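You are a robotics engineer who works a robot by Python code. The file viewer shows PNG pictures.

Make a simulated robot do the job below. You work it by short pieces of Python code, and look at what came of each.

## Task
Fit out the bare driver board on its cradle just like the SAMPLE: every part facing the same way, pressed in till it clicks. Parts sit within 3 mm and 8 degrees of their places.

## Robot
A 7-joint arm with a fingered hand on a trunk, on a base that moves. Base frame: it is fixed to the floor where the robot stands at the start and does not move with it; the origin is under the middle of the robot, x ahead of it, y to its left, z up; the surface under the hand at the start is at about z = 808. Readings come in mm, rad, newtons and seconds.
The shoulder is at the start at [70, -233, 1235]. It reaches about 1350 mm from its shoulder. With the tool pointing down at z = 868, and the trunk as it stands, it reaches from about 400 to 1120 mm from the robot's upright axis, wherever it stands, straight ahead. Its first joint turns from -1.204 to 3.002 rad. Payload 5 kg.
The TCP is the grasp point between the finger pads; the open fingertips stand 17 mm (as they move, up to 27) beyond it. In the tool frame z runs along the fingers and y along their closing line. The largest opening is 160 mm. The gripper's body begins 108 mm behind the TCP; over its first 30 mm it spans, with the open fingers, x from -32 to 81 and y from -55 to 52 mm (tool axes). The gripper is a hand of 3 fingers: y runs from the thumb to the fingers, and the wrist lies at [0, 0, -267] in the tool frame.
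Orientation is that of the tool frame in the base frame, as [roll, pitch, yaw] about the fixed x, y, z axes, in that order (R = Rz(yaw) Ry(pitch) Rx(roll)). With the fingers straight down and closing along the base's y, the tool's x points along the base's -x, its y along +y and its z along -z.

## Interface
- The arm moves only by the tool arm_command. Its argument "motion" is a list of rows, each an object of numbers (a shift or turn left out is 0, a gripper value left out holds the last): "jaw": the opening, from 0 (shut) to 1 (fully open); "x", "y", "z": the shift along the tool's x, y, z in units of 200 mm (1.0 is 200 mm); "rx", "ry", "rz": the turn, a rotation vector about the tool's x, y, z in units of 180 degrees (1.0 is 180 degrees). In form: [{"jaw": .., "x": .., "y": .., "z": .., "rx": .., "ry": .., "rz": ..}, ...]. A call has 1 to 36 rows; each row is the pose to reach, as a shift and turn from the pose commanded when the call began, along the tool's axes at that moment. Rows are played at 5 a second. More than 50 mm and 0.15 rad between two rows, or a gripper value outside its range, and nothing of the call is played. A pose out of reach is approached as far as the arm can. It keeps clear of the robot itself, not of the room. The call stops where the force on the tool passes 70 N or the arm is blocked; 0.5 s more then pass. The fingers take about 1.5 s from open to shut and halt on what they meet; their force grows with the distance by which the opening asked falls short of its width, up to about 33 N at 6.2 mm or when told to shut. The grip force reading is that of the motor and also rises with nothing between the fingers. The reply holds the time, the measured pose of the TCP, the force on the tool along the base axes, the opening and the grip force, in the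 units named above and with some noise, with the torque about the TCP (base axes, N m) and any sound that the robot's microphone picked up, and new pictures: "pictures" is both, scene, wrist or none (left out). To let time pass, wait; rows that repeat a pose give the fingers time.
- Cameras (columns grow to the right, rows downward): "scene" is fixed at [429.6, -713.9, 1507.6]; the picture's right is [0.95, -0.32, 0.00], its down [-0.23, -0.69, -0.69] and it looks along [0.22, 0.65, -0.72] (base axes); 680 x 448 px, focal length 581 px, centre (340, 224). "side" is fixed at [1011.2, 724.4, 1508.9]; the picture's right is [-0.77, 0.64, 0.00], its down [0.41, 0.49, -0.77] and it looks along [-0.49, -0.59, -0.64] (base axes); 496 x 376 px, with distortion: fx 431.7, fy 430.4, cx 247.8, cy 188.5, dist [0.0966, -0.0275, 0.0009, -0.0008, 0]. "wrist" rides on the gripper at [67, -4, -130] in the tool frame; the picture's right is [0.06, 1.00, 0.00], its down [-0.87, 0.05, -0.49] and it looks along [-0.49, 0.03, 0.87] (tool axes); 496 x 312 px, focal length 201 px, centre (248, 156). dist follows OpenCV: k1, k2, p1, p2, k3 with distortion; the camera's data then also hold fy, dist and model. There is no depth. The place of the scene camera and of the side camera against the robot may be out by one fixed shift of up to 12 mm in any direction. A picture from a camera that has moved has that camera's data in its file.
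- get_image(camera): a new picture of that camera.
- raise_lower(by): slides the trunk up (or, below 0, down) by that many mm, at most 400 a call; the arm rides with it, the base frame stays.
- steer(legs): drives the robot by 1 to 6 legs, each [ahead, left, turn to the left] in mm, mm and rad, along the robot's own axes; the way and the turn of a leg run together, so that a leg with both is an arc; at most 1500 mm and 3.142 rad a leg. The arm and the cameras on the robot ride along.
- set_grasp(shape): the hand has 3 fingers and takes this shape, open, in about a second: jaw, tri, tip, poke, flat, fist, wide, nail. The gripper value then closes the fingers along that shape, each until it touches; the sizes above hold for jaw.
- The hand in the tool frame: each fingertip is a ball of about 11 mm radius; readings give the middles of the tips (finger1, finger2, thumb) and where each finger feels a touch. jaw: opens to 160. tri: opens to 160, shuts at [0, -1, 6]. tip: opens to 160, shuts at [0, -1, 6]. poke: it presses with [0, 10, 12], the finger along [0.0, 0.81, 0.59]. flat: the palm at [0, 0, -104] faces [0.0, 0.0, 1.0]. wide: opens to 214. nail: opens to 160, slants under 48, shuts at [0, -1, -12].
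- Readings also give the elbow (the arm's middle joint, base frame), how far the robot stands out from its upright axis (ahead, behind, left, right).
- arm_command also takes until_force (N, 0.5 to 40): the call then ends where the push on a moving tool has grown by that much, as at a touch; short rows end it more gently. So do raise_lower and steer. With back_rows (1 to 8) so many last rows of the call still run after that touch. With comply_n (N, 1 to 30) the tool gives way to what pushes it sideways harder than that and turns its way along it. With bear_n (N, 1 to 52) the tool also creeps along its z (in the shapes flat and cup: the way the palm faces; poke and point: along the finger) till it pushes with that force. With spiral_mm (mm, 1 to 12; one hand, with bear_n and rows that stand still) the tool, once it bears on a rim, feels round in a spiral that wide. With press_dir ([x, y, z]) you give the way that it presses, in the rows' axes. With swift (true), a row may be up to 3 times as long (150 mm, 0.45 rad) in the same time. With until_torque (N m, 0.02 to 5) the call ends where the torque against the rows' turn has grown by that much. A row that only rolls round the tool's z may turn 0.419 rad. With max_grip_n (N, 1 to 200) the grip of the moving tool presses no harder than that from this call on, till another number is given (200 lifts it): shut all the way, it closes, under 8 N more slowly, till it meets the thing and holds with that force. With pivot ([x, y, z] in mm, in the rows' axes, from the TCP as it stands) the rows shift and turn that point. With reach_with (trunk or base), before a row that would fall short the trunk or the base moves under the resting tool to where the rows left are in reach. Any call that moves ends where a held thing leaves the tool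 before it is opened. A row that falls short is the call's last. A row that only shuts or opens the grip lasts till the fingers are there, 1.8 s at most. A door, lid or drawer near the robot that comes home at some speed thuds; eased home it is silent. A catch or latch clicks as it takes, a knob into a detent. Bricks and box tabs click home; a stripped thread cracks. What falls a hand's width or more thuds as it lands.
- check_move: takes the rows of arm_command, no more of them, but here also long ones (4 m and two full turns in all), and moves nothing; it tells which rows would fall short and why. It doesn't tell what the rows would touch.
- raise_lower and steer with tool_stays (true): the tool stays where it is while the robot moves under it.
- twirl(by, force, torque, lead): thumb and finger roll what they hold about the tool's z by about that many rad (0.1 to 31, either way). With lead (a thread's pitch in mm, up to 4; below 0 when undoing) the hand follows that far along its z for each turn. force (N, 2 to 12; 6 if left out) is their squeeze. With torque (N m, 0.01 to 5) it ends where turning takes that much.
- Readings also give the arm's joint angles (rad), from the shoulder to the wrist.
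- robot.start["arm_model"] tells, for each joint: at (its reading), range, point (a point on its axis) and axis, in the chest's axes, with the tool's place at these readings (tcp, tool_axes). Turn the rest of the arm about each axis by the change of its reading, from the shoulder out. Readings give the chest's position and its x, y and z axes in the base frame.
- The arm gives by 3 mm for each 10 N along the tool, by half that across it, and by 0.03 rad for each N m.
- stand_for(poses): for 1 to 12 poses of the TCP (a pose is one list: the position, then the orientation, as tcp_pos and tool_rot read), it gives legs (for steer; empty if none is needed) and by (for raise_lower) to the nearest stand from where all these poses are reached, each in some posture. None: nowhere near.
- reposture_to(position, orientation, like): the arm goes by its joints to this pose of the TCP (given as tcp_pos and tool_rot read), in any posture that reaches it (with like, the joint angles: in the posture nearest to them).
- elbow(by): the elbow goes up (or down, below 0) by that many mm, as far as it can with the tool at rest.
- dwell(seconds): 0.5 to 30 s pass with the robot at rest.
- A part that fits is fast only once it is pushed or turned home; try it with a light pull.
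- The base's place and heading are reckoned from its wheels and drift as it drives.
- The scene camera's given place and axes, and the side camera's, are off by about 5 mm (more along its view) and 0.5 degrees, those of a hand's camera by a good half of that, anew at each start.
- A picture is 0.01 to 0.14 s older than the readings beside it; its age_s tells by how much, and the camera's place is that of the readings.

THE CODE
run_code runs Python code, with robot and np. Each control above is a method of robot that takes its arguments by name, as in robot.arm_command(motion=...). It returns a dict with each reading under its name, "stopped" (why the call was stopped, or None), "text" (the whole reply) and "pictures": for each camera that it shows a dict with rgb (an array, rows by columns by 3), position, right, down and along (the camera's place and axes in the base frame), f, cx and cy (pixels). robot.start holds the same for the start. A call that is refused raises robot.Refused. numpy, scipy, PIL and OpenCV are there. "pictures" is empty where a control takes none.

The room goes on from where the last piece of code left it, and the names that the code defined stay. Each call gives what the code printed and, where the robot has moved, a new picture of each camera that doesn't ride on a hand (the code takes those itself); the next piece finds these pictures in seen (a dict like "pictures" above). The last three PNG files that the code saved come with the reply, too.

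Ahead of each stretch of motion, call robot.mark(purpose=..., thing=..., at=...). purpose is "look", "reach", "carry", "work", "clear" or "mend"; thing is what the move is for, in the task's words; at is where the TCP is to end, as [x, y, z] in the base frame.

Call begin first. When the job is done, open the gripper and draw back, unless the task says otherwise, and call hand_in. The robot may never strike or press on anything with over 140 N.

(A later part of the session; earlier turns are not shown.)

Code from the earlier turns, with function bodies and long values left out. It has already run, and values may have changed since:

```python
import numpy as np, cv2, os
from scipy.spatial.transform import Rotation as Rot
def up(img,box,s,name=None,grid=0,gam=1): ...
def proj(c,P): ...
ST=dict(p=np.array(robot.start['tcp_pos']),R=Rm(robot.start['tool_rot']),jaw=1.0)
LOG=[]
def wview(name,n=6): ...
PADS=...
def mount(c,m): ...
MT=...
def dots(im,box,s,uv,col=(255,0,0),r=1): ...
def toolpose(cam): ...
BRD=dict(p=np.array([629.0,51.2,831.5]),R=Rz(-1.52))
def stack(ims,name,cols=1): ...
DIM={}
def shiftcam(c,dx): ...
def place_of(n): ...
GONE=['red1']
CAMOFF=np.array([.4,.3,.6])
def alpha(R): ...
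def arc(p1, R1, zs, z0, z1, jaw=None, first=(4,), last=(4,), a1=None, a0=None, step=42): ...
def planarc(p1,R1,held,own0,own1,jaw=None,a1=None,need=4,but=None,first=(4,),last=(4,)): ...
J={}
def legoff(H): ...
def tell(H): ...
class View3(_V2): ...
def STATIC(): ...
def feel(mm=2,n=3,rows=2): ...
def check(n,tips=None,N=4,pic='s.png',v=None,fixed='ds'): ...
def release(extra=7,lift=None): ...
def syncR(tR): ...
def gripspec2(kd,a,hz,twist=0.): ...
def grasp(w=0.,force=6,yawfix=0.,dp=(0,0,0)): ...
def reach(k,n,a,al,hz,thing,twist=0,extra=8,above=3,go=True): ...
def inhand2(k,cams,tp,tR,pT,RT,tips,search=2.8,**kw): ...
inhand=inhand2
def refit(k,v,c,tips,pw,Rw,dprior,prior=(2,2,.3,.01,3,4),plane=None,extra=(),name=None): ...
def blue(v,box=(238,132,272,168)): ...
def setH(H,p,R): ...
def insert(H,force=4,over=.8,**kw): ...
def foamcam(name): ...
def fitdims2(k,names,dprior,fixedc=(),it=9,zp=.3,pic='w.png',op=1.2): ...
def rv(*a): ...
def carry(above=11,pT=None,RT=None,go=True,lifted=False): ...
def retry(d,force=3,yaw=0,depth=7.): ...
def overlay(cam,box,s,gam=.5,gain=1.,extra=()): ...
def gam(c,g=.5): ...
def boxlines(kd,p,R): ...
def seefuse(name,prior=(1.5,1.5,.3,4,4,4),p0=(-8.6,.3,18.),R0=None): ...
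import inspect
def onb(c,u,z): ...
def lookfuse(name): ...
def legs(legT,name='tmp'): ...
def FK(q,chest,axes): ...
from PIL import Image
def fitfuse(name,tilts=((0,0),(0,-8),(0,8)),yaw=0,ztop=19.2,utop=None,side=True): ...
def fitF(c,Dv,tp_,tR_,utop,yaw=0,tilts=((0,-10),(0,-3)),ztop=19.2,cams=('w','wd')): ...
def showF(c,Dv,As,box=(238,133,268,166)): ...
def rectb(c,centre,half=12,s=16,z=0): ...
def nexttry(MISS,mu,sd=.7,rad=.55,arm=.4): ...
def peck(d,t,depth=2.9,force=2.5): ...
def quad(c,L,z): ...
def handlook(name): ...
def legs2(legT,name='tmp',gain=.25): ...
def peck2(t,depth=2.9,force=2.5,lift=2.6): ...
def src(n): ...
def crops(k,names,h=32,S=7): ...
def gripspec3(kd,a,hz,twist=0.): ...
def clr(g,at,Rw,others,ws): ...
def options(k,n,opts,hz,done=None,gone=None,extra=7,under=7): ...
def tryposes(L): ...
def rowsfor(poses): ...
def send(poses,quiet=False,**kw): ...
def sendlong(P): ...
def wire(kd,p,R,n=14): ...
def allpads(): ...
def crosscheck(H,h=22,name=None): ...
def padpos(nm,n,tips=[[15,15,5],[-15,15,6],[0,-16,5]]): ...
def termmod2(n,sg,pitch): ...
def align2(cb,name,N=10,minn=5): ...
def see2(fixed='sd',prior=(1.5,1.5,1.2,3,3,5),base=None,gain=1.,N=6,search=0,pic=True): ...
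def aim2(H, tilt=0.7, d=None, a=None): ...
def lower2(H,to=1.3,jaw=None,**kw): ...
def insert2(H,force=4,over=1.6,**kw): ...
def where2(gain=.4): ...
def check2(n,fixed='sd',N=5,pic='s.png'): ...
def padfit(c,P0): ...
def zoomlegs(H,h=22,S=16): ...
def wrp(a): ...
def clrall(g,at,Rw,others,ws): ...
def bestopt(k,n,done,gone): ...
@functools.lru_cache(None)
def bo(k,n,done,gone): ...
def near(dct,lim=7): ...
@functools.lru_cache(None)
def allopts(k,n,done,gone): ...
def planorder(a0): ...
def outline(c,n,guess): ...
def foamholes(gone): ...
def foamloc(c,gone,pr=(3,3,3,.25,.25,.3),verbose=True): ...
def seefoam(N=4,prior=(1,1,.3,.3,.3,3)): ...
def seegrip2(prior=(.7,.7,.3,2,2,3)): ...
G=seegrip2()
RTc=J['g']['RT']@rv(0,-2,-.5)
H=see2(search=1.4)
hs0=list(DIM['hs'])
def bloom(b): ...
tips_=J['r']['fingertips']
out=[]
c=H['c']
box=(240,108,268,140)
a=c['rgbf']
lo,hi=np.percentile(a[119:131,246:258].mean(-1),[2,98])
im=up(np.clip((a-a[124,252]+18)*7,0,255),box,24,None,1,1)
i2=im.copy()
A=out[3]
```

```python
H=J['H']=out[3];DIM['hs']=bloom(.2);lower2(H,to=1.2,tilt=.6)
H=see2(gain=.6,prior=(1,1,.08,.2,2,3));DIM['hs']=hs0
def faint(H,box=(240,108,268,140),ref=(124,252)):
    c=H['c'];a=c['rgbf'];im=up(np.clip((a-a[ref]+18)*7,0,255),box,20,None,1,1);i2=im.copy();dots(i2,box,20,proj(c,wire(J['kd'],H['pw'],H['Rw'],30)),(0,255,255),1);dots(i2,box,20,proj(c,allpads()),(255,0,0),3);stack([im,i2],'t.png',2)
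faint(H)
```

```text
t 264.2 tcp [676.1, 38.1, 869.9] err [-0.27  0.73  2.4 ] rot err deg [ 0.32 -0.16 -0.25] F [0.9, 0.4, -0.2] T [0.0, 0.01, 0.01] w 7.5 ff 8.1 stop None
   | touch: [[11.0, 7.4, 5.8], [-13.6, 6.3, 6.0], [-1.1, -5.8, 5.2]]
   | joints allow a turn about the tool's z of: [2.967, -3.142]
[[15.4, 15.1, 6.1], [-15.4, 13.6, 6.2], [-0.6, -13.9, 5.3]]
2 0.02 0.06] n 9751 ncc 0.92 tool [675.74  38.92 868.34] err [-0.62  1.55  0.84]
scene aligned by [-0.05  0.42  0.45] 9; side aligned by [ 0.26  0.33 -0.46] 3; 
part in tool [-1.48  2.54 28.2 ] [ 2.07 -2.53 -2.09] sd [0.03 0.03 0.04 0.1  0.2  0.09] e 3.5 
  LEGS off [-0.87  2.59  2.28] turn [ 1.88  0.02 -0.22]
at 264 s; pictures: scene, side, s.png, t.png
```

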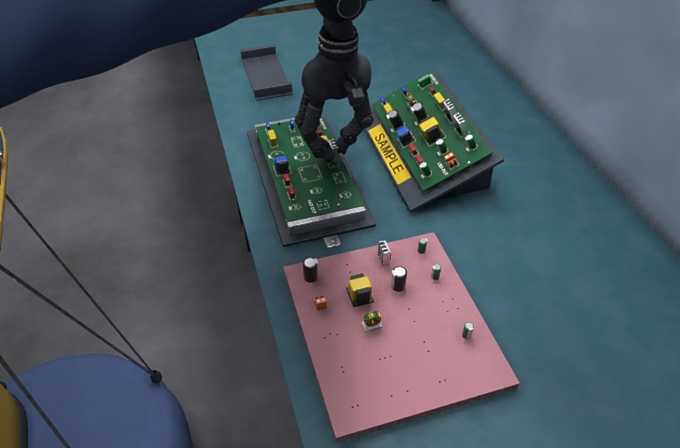

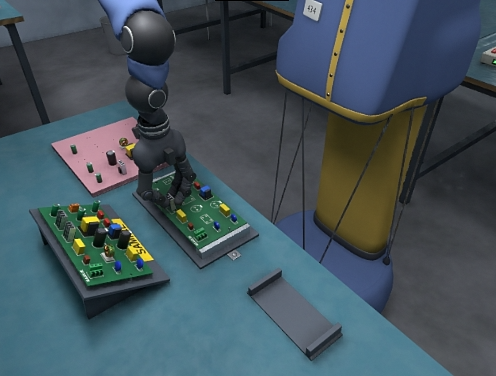

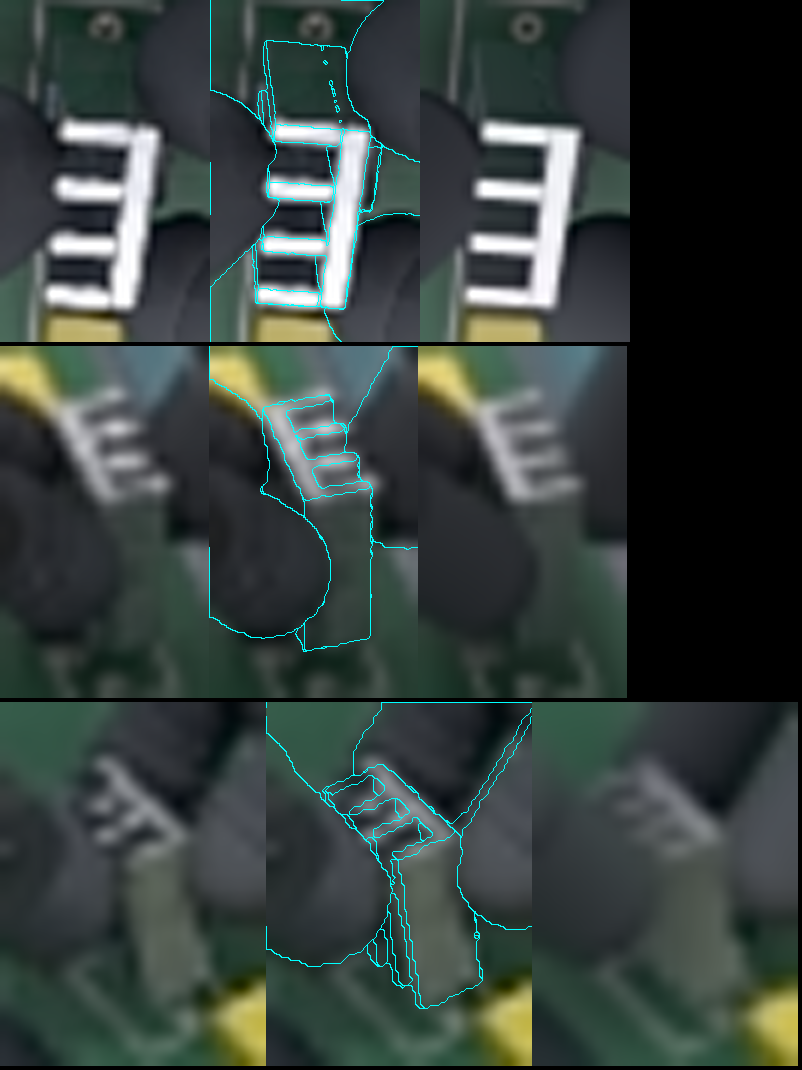

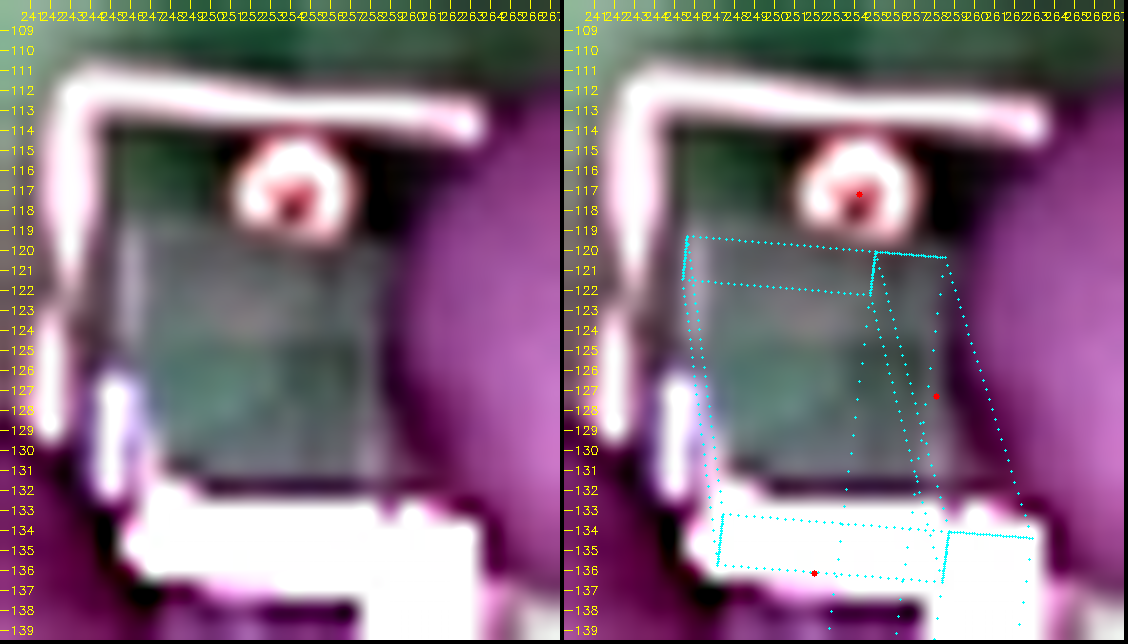

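```python
import inspect,types
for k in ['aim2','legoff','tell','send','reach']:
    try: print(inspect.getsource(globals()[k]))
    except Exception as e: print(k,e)
H=J['H'];tell(H);print(ST,PADS['hs'],hs0,H['p'],H['lag'])
```

```text
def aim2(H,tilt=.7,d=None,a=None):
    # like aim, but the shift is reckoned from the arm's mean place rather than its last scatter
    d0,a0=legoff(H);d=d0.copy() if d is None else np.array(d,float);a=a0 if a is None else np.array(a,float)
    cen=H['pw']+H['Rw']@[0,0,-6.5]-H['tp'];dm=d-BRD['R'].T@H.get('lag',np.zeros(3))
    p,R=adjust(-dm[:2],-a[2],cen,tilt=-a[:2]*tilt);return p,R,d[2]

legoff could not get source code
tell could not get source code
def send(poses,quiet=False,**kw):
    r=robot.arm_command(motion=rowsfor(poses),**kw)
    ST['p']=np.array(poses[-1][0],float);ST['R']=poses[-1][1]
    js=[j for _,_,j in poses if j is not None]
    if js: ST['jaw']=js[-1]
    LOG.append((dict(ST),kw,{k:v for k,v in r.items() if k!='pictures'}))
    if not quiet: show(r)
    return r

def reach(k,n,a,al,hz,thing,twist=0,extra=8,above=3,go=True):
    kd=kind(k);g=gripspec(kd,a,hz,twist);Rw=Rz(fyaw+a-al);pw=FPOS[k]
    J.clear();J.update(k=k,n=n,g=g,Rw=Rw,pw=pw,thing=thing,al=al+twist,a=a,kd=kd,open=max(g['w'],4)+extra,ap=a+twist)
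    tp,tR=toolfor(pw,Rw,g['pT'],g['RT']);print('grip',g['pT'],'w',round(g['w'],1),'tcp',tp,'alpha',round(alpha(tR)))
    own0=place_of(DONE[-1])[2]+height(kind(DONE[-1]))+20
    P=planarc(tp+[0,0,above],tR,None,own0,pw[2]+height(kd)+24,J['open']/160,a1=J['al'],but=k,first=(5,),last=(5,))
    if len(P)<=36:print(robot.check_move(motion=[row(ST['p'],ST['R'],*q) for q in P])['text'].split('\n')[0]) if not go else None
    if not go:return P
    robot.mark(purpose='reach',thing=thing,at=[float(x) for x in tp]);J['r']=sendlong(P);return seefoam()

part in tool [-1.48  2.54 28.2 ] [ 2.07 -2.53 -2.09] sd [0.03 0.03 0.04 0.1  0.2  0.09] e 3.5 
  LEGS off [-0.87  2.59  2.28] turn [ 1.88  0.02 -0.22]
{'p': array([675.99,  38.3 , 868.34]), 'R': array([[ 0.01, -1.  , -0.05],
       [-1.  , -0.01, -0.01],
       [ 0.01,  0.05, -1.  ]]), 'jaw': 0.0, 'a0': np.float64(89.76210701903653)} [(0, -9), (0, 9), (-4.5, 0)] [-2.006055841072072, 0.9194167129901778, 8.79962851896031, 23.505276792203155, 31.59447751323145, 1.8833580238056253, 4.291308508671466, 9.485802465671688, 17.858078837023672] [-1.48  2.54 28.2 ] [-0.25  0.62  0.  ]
at 264 s; pictures: none, as the robot has not moved
```

```python
crosscheck(H);zoomlegs(H,h=30,S=12)
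```

```text
at 264 s; pictures: s.png, t.png
```

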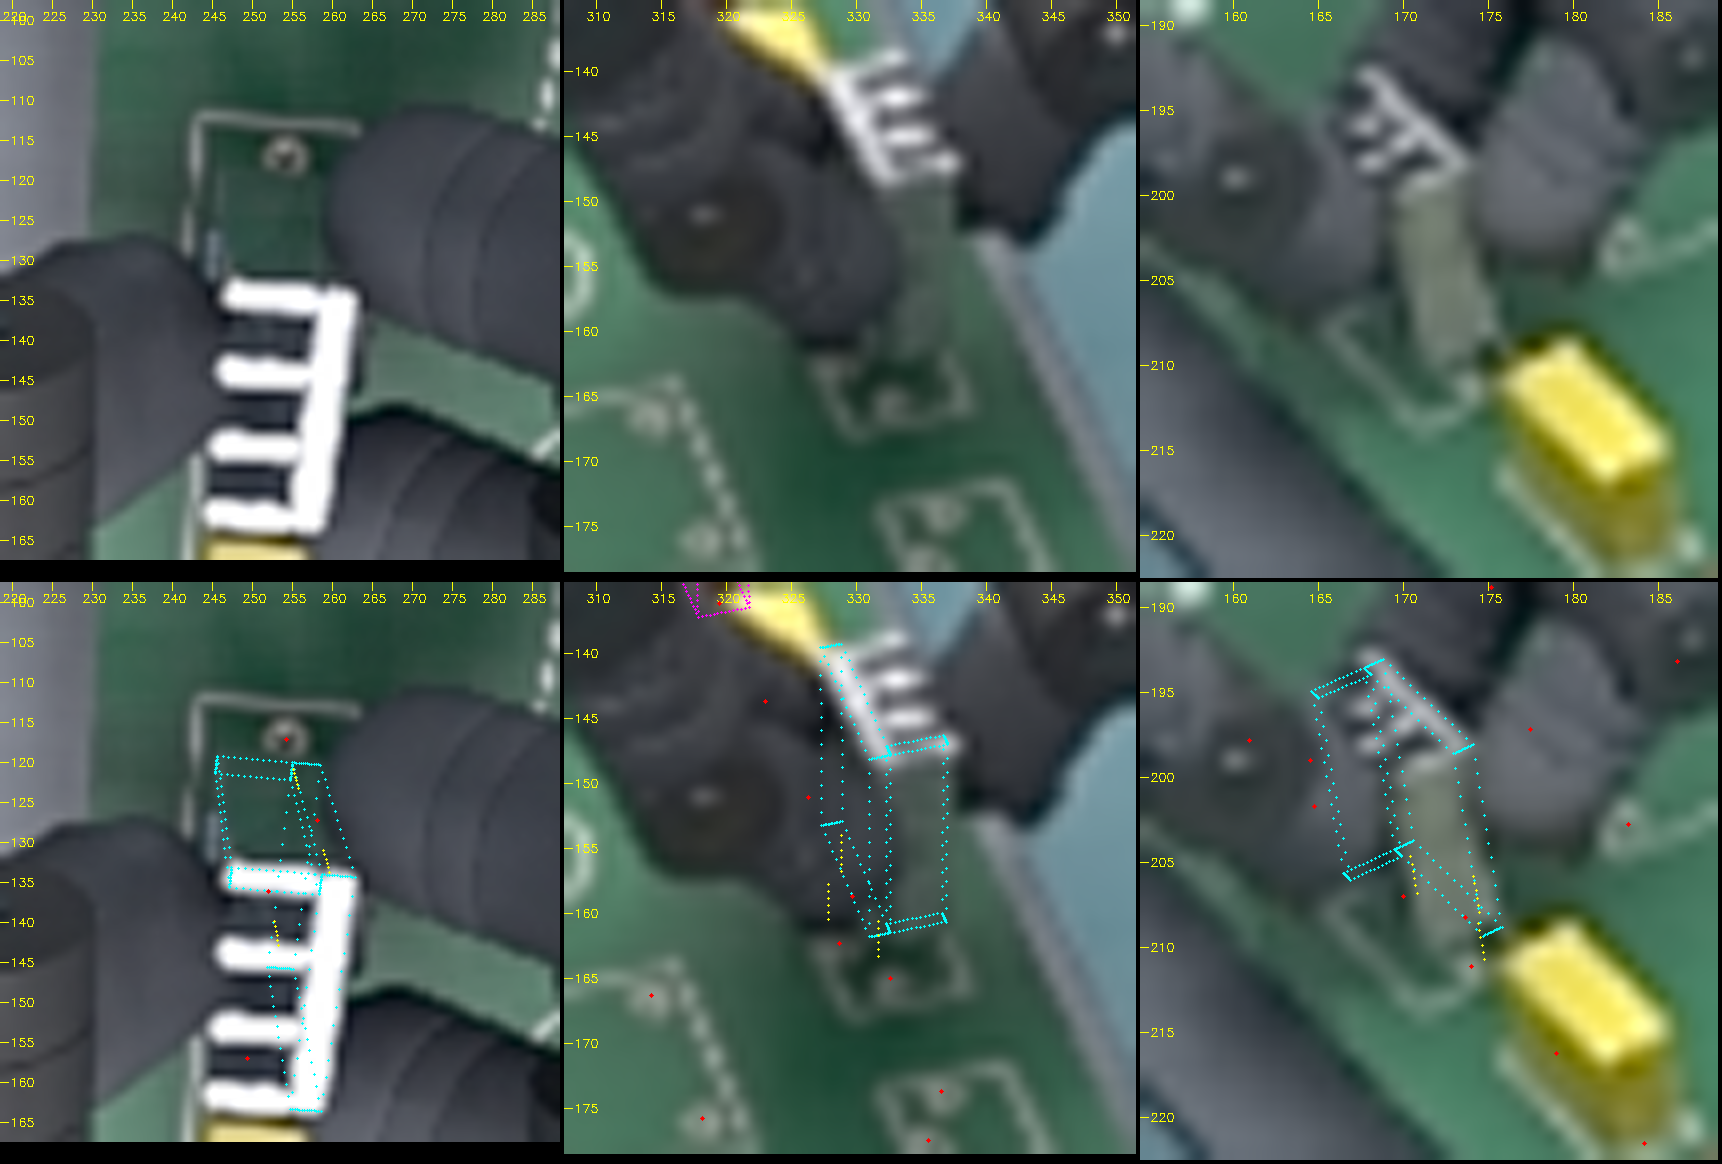

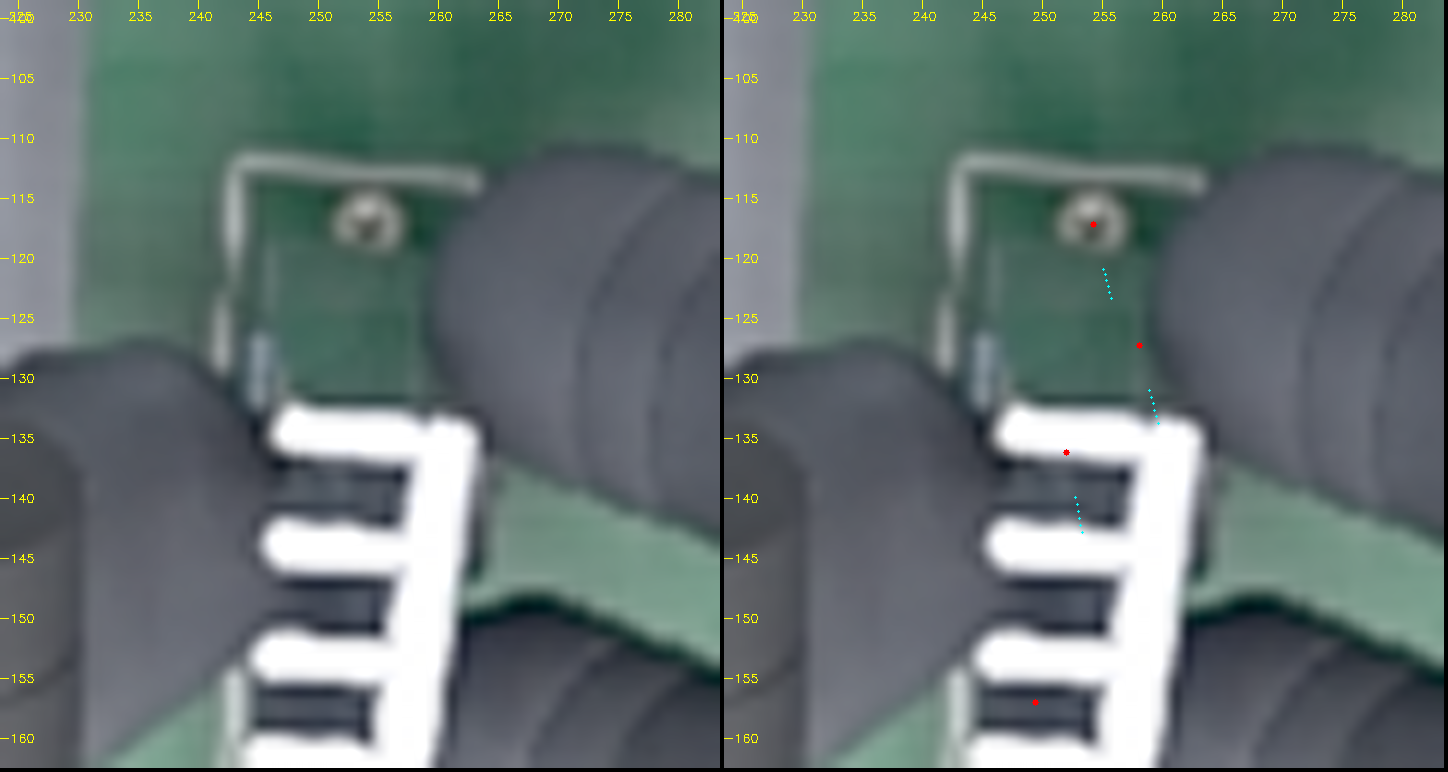

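```python
r=insert2(H,force=4.5,tilt=0,d=(-.7,1.85,2.1),a=(0,0,-.2)); s=where2()
```

```text
t 266.0 tcp [677.4, 35.9, 860.3] err [ 1.   -1.17  2.16] rot err deg [ 0.44 -0.15 -0.45] F [0.7, 1.6, 1.9] T [0.0, 0.0, -0.01] w 7.5 ff 7.7 stop None
   | touch: [[11.2, 6.7, 4.7], [-12.7, 6.1, 4.7], [-0.3, -5.2, 5.2]]
   | joints allow a turn about the tool's z of: [2.967, -3.142]
   | heard: snap
[[15.4, 14.0, 6.3], [-15.4, 13.6, 6.2], [-0.6, -13.9, 5.3]]
tool [676.41  37.04 859.3 ] err [ 0.01 -0.03  1.16] seat off [-0.11  0.53 -0.27] legs [-0.11  0.75 -6.77]
at 266 s; pictures: scene, side
```

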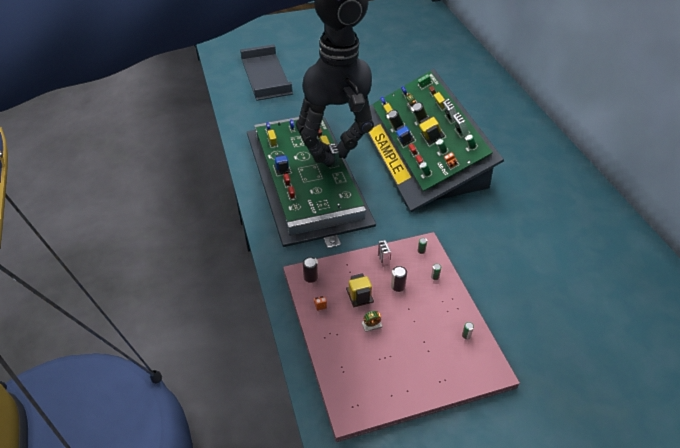

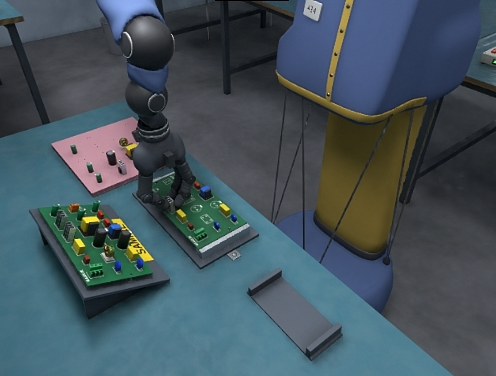

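```python
release(extra=6,lift=30); G=check2('hsB')
options('hs2','hsA',[(0,180,0),(0,-180,0)],29,extra=8)
P=reach('hs2','hsA',0,180,29,'heatsink',go=False);print(len(P))
```

```text
t 268.1 tcp [676.9, 36.0, 890.7] err [ 0.5  -1.06  1.4 ] rot err deg [ 0.32 -0.21 -0.45] F [-0.5, 0.5, -0.6] T [0.0, 0.02, 0.01] w 15.4 ff 0.1 stop None
   | joints allow a turn about the tool's z of: [2.967, -3.142]
scene aligned by [-0.03  0.44  0.48] 9; side aligned by [-0.28  0.65 -0.52] 3; 
SEAT hsB [-0.52  0.01  0.97] [ 0.87  1.44 -0.58] e 3.6
hs2 hsA a 0 al 180 tw 0 w 10.0 board {'hsB': 5.9} foam {}
hs2 hsA a 0 al -180 tw 0 w 10.0 board {'hsB': 5.9} foam {}
grip [ 0.    3.49 29.  ] w 10.0 tcp [ 683.92 -187.33  843.  ] alpha 180
path rows 25 top 891 gap (13.6, 'hsB', 0)
would fall short: row 23, 24, 25 (row 23: joint 3, 7 at its end (1 is at the shoulder); short by 1.0 mm and 0.244 rad; another posture of the arm reaches the last pose; with reach_with the robot looks for a place from which the rows are in reach)
25
at 268 s; pictures: scene, side, s.png
```

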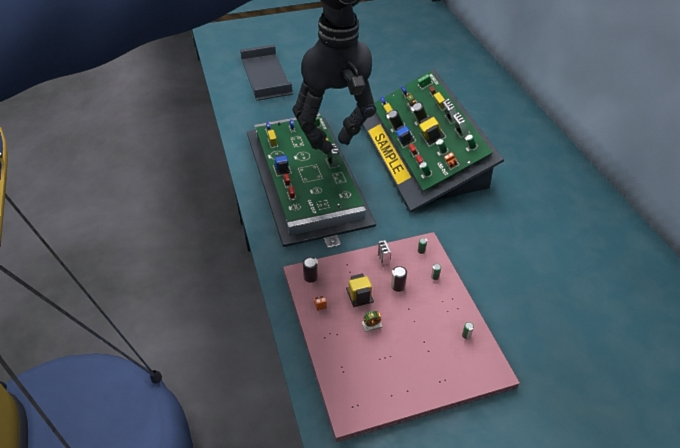

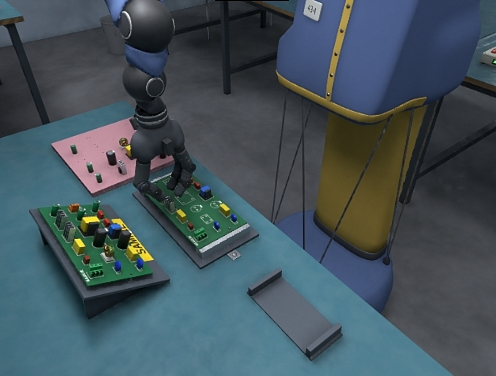

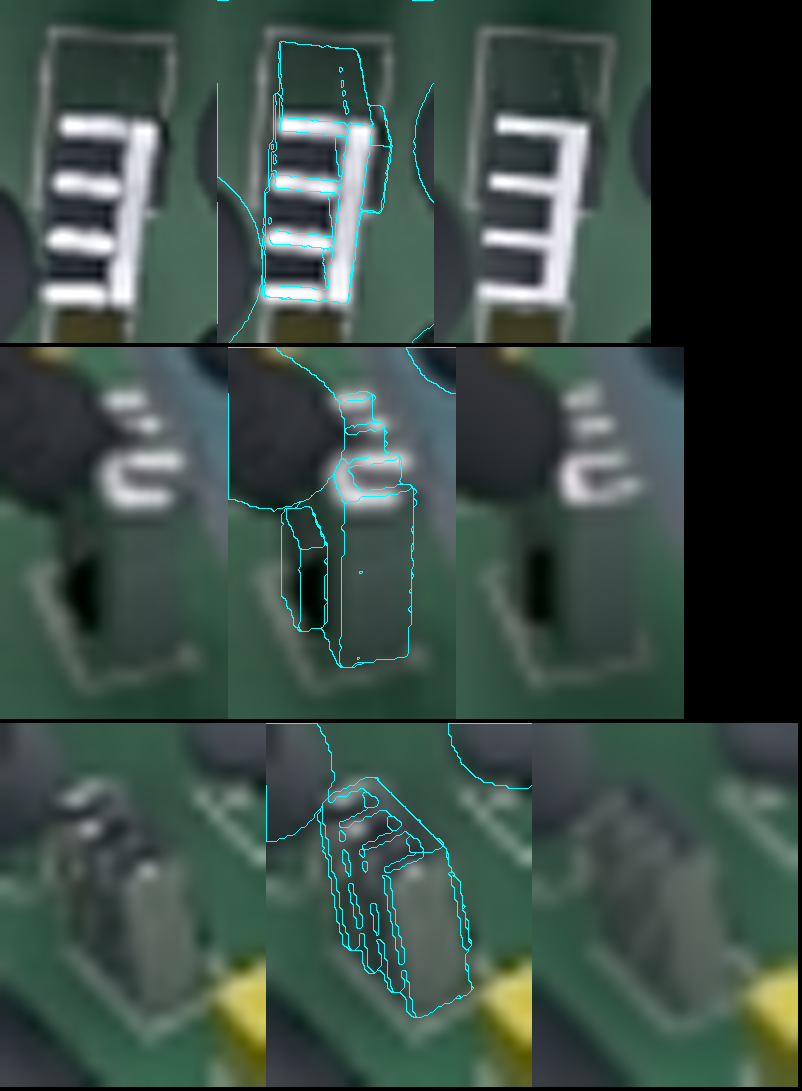

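```python
print(J['r'] if 'r' in J else LOG[-1][2]['text'])
print(robot.start['arm_model'])
options('hs2','hsA',[(0,180,0),(180,0,0),(-180,0,0),(-90,90,0),(90,-90,0)],29,extra=8)
```

```text
time_s: 268.1
tcp_pos: [676.9, 36.0, 890.7]
tool_rot: [3.1, -0.003, -1.563]
ft_force: [-0.5, 0.5, -0.6]
wrist_torque: [0.0, 0.02, 0.01]
grip_width: 15.4
finger_force: 0.1
shape: tip
fingertips: [[15.0, 17.8, 5.8], [-15.3, 17.6, 6.3], [0.8, -19.5, 4.6]]
joint angles: [1.943, 0.262, -2.025, 1.883, -1.133, 0.274, 0.012]
elbow: [593.1, -345.1, 1421.1]
joints allow a turn about the tool's z of: [2.967, -3.142]
trunk travel left (down, up): [-622.0, 318.0]
robot x, y, heading: [0.3, 0.4, -0.002]
stands out: [753.0, 280.0, 280.0, 433.0]
chest position: [6.8, -4.0, 1232.9]
chest axes: [[1.0, 0.0001, -0.0045], [0.0, 1.0, 0.0022], [0.0045, -0.0022, 1.0]]
{'at': [2.15967, 0.58242, -1.82579, 1.96419, -1.46119, 0.4756, 1.34478], 'range': [[-1.15192, 2.96706], [-0.40143, 2.56563], [-2.56563, 2.56563], [0.03491, 2.51327], [-1.46608, 1.46608], [-2.00713, 2.00713], [-3.00197, 3.00197]], 'point': [[64.7, -141.0, 1.3], [64.7, -229.0, 1.6], [181.3, -321.4, 80.6], [475.5, -506.5, 268.1], [623.6, -108.0, 242.9], [666.3, -118.2, 159.5], [666.7, -118.5, 104.5]], 'axis': [[0.0, -1.0, 0.0034], [0.559, -0.0028, -0.8292], [0.6925, -0.5484, 0.4687], [-0.4258, 0.2137, 0.8792], [0.8628, -0.1966, 0.4657], [0.2242, 0.9745, -0.004], [0.0077, -0.0059, -1.0]], 'slides': [False, False, False, False, False, False, False], 'tcp': [668.3, -119.7, -107.2], 'tool_axes': [[-1.0, 0.0, -0.0077], [0.0001, 1.0, -0.0059], [0.0077, -0.0059, -1.0]]}
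hs2 hsA a 0 al 180 tw 0 w 10.0 board {'hsB': 5.9} foam {}
hs2 hsA a 180 al 0 tw 0 w 12.9 board {'hsB': 5.9} foam {}
hs2 hsA a -180 al 0 tw 0 w 12.9 board {'hsB': 5.9} foam {}
hs2 hsA a -90 al 90 tw 0 w 17.7 board {'hsB': -11.5} foam {'bcap2': -2.0}
hs2 hsA a 90 al -90 tw 0 w 17.7 board {'hsB': -1.7} foam {'bcap2': -1.8}
at 268 s; pictures: none, as the robot has not moved
```

```python
pk=[683.9,-187.3,846]
for L in ([(pk,180)],[([684,-187,890],90),([684,-187,890],180),(pk,180)],[([684,-187,890],0),([684,-187,890],180),(pk,180)],[([684,-100,890],140),([684,-187,890],180),(pk,180)],[(pk,-180)],[(pk,170)],[(pk,165)]):
    tryposes(L)
pa=place_of('hsA');print(pa)
tryposes([(pk,0),(pa+[0,0,40],-180),(pa+[0,0,29],-180)])
tryposes([(pk,0),(pa+[0,0,40],180),(pa+[0,0,29],180)])
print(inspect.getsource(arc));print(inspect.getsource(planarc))
```

```text
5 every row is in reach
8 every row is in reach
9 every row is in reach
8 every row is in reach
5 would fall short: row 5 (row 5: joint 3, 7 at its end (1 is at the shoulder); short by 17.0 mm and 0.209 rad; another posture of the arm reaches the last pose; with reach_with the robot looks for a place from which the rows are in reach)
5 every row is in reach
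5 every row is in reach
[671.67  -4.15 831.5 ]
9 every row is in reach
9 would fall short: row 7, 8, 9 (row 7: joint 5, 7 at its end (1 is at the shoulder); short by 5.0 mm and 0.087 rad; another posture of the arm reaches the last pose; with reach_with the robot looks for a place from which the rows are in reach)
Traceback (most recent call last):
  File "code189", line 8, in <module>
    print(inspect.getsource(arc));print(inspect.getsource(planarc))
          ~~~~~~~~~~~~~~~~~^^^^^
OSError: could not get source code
at 268 s; pictures: scene, side
```

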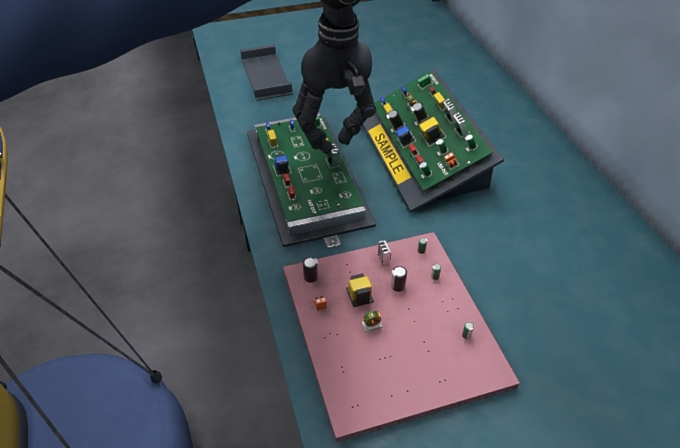

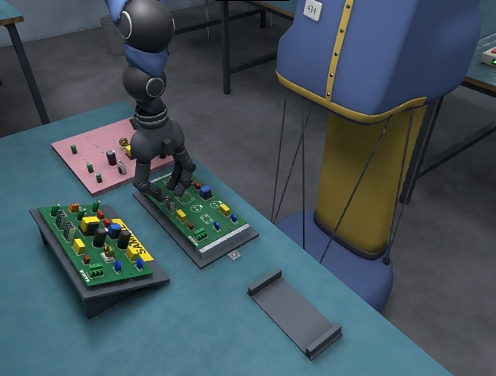

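```python
print([round(alpha(q[1])) for q in P]);print(ST, alpha(ST['R']))
print(robot.check_move(motion=rowsfor(P))['text'].split('\n')[0])
print([round(r_['rz'],2) for r_ in rowsfor(P)])
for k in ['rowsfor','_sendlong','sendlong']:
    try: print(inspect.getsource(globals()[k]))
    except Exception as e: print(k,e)
```

```text
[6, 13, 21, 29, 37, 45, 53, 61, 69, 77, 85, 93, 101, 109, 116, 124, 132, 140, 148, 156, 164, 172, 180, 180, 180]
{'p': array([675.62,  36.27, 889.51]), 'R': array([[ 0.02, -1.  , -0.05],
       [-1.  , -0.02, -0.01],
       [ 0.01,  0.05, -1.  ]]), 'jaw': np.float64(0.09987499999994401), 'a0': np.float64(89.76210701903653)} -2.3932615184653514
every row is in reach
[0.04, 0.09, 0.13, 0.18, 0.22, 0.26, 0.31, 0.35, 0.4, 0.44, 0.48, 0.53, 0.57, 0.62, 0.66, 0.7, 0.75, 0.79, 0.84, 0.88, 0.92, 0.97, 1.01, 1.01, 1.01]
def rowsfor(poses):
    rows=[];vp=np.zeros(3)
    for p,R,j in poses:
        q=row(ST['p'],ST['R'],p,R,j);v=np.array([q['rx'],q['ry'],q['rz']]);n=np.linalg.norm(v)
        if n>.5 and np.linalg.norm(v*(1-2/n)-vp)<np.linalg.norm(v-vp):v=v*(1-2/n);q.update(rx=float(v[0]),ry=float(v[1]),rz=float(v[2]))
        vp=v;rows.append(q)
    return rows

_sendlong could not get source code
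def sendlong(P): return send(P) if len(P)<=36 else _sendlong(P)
at 268 s; pictures: scene, side
```

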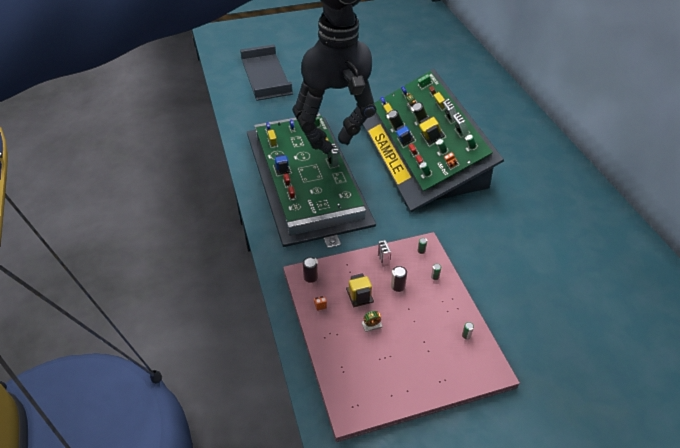

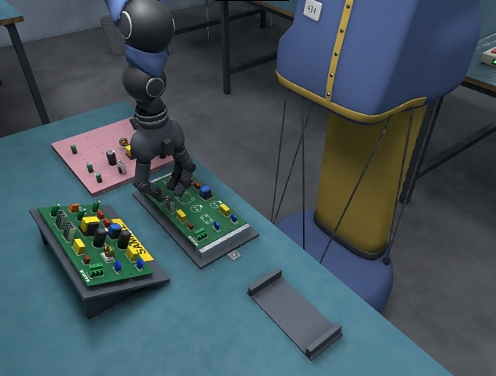

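```python
Hf=reach('hs2','hsA',0,180,29,'heatsink')
```

```text
grip [ 0.    3.49 29.  ] w 10.0 tcp [ 683.92 -187.33  843.  ] alpha 180
path rows 25 top 891 gap (13.6, 'hsB', 0)
t 273.5 tcp [685.1, -188.3, 843.9] err [ 1.18 -0.97 -2.1 ] rot err deg [ 0.27  0.05 -0.39] F [0.1, 0.5, 0.8] T [-0.04, -0.01, 0.01] w 18.2 ff 0.0 stop None
   | joints allow a turn about the tool's z of: [0.0, -5.934]
foamloc [-3.24  0.8   0.09 -0.09 -0.14  0.02] n 15 [np.str_('blueT'), np.str_('disc2'), np.str_('gterm'), np.str_('red1'), np.str_('red2'), np.str_('ybox1'), np.str_('ybox2')] rms 0.1
foam: tool [ 686.22 -188.41  843.97] err [ 2.31 -1.08 -2.03] part in tool [ 1.15  1.01 29.49] want [ 0.    3.49 29.  ] turn [ 0.48  0.2  -0.56] e 3.4 on grid [ 0.   -0.27  0.49]
at 274 s; pictures: scene, side, s.png, w.png
```

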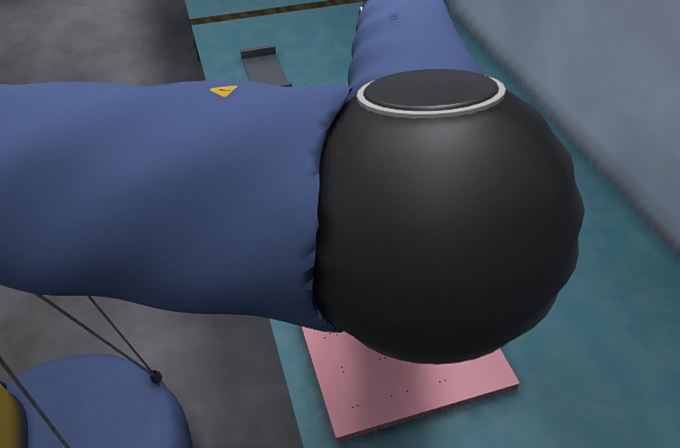

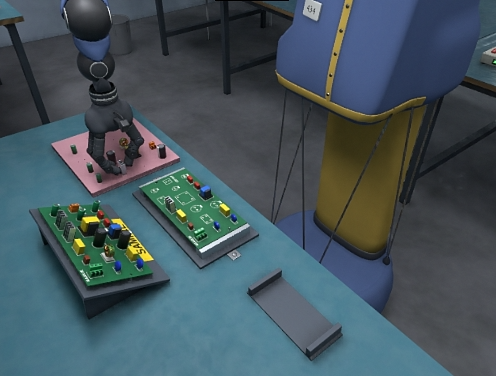

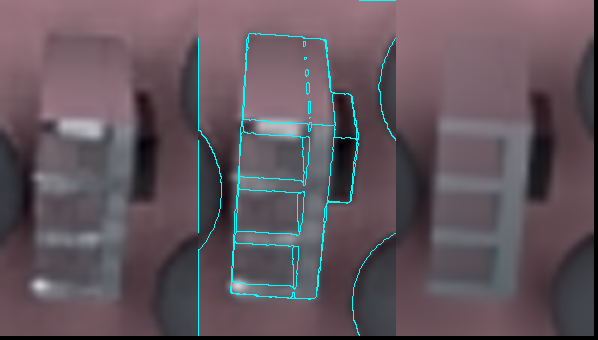

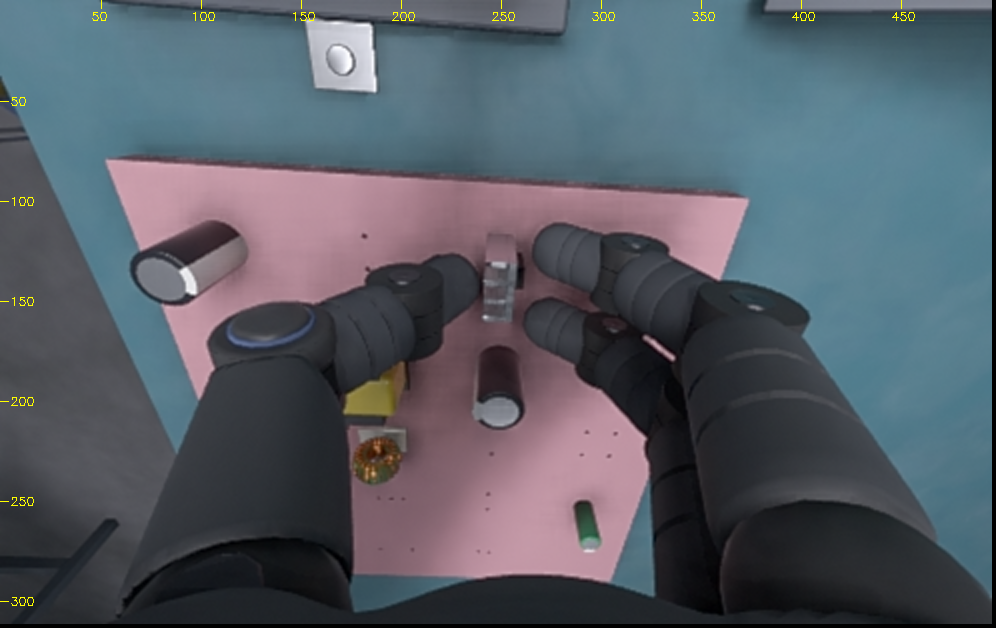

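```python
grasp(w=0,force=8);G=seegrip2()
```

```text
t 274.9 tcp [682.9, -187.0, 843.7] err [-0.87  0.2   0.22] rot err deg [ 0.27 -0.06 -0.39] F [0.4, 0.0, -0.4] T [0.01, -0.03, 0.02] w 7.7 ff 7.8 stop None
   | mean force: [-0.1, 0.05, 0.1]
   | touch: [[11.5, 6.5, 6.4], [-12.4, 5.8, 6.5], [-0.3, -3.3, 5.4]]
   | joints allow a turn about the tool's z of: [0.0, -5.934]
[[15.2, 15.3, 5.9], [-14.8, 14.9, 5.8], [-0.4, -13.8, 3.5]]
foamloc [-2.54  1.23 -0.81 -0.1  -0.14  0.24] n 15 [np.str_('blueT'), np.str_('disc2'), np.str_('gterm'), np.str_('red1'), np.str_('red2'), np.str_('ybox1'), np.str_('ybox2')] rms 0.13
grid says [-0.1   3.45 29.28] [ 0.27 -0.35  0.13] fit [-1.58  3.56 29.1 ] [ 2.87 -1.28 -1.83] e 3.5
at 275 s; pictures: scene, side, d.png
```

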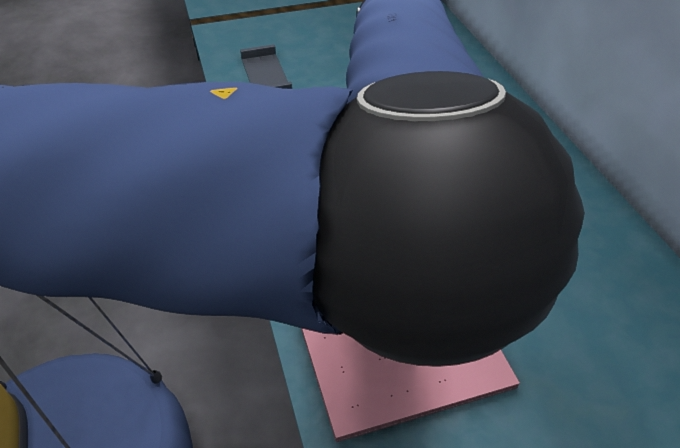

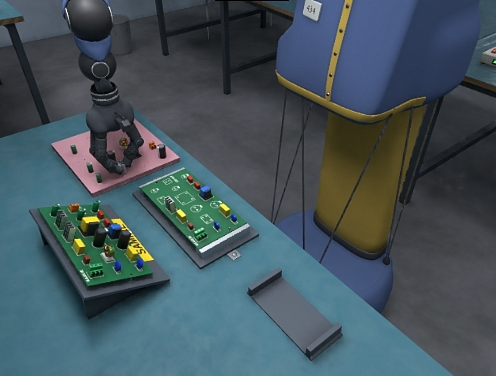

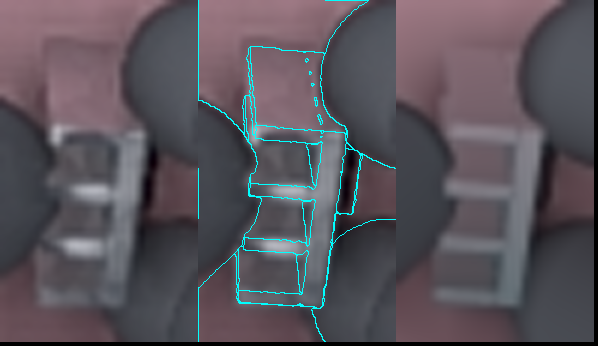

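```python
g=J['g'];rvv=Rot.from_matrix(g['RT'].T@G['R']).as_rotvec()
RTc=g['RT']@Rot.from_rotvec(rvv*[.8,.9,1]).as_matrix()
P=carry(above=10.5,pT=G['p'],RT=RTc,go=False);print(robot.check_move(motion=rowsfor(P))['text'].split('\n')[0],[round(alpha(q[1])) for q in P])
```

```text
path rows 27 top 908 gap (6.3, 'hsB', 26)
every row is in reach [180, 180, 180, 172, 164, 156, 148, 140, 132, 124, 117, 109, 101, 93, 85, 77, 69, 61, 53, 45, 37, 30, 22, 14, 6, -2, -2]
at 275 s; pictures: scene, side
```

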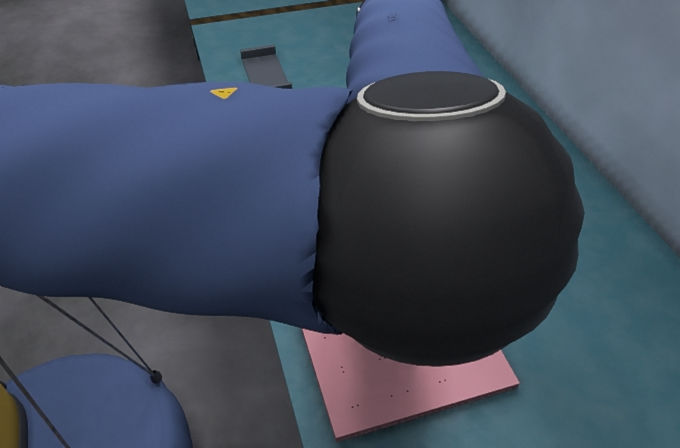

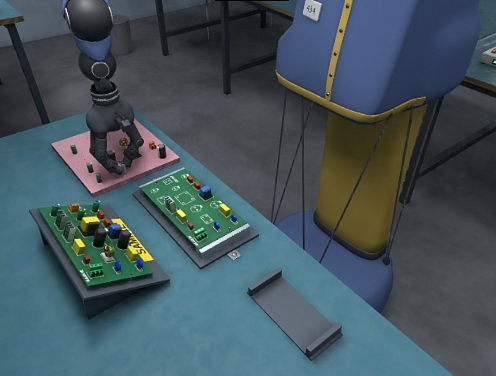

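```python
carry(above=10.5,pT=G['p'],RT=RTc);J['base']=dict(p=G['p'],R=G['R'])
DIM['hs']=bloom(.3)
H=see2(prior=(1,1,.08,1,1,3),search=0);faint(H)
```

```text
path rows 27 top 908 gap (6.3, 'hsB', 26)
t 280.8 tcp [674.8, -2.8, 872.3] err [-1.04  1.75  1.24] rot err deg [ 0.06 -0.23 -0.13] F [1.3, 0.4, 1.0] T [0.02, 0.03, -0.01] w 2.7 ff 5.3 stop None
   | touch: [[6.3, 6.5, 6.5], [-11.7, 5.6, 6.9], [-4.5, -2.7, 6.2]]
   | joints allow a turn about the tool's z of: [2.967, -3.142]
[[15.3, 11.0, 6.2], [-15.2, 13.8, 5.8], [-0.2, -12.3, 5.0]]
3 0.02 0.09] n 7096 ncc 0.90 tool [674.34  -3.21 871.42] err [-1.5   1.34  0.36]
scene aligned by [-0.01  0.46  0.48] 8; side aligned by [-0.16  0.57 -0.54] 4; 
part in tool [-2.25  4.18 29.2 ] [  4.13   0.03 -12.16] sd [0.08 0.09 0.07 0.48 0.39 0.49] e 4.2 
  LEGS off [-2.07  2.08  4.23] turn [  1.62   0.66 -10.46]
at 281 s; pictures: scene, side, s.png, t.png
```

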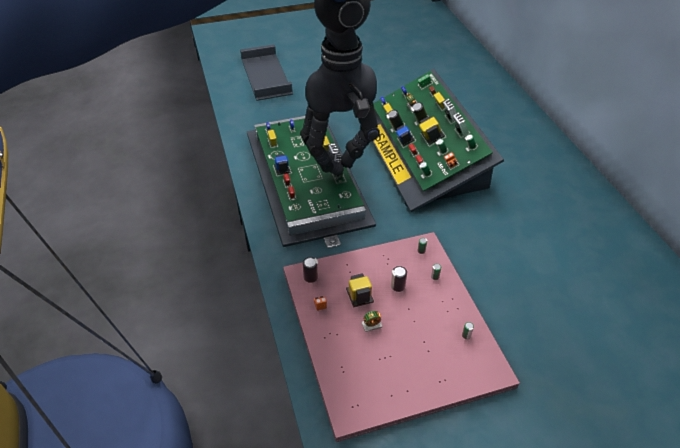

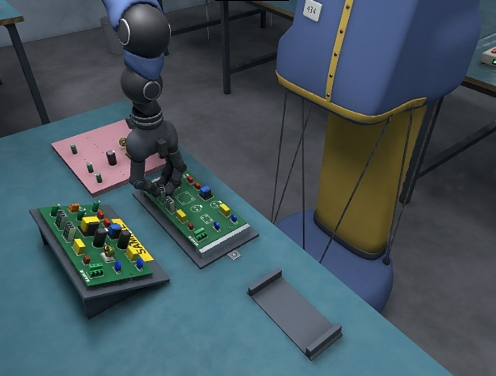

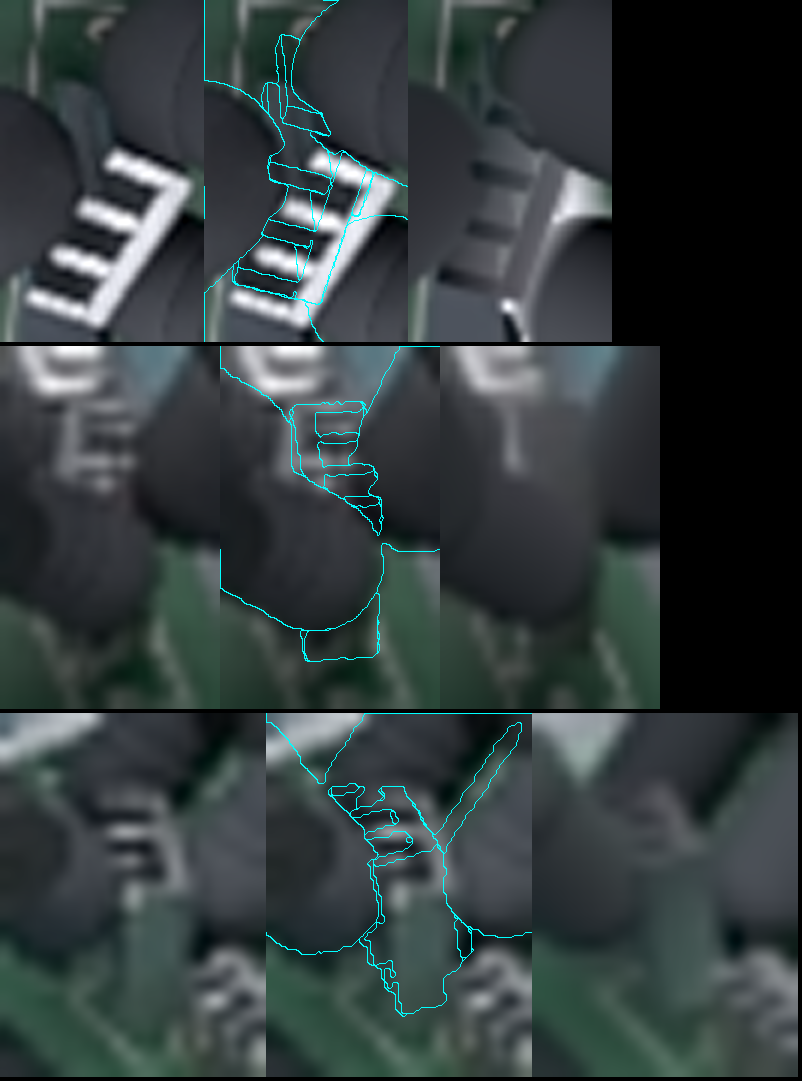

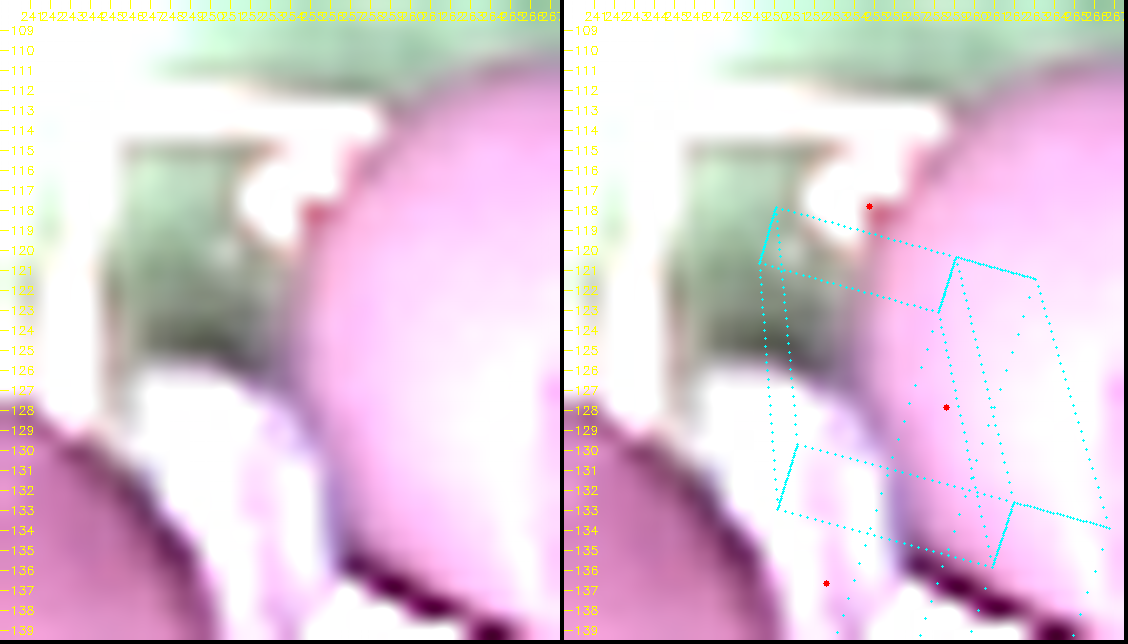

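```python
H0=H;tp,tR,cs=H['tp'],H['tR'],H['cs'];tips=J['r']['fingertips'];res=[]
for p0,rv0 in (((1,3.5,29),(2,0,-22)),((2.5,2.5,29),(2,3,-24)),((0,2.5,29),(0,-3,-24))):
    A=inhand('hsA',cs,tp,tR,np.array(p0,float),g['RT']@Rot.from_rotvec(np.radians(rv0)).as_matrix(),tips,prior=(2,2,.5,4,4,5),pivot=(0,0,24),plane=(BRD['p'],BRD['R']),search=2.8);A.update(tp=tp,tR=tR,c=H['c'],cs=cs);tell(A);res.append(A)
A=min(res,key=lambda a:a['e']);stack([q.pic() for q in A['V']],'s.png')
v=wview('tmp',4);stack([up(v['rgbf']*1.5,(215,100,295,185),10,None,5,.7)],'t.png')
```

```text
part in tool [ 3.27  6.05 29.89] [ -3.57  -5.15 -22.98] sd [0.04 0.04 0.07 0.17 0.28 0.18] e 3.5 
  LEGS off [-3.3  -4.47  3.85] turn [ -6.04  -4.87 -21.11]
part in tool [ 1.82  7.98 29.35] [  5.95   8.22 -16.91] sd [0.06 0.06 0.13 0.51 0.44 0.39] e 3.7 
  LEGS off [-6.6  -1.79  4.39] turn [  3.3    8.76 -15.39]
part in tool [ 3.19  5.55 30.15] [ -3.49  -6.25 -23.12] sd [0.04 0.04 0.07 0.18 0.29 0.17] e 3.4 
  LEGS off [-2.68 -4.4   3.59] turn [ -5.94  -5.96 -21.23]
at 281 s; pictures: s.png, t.png
```

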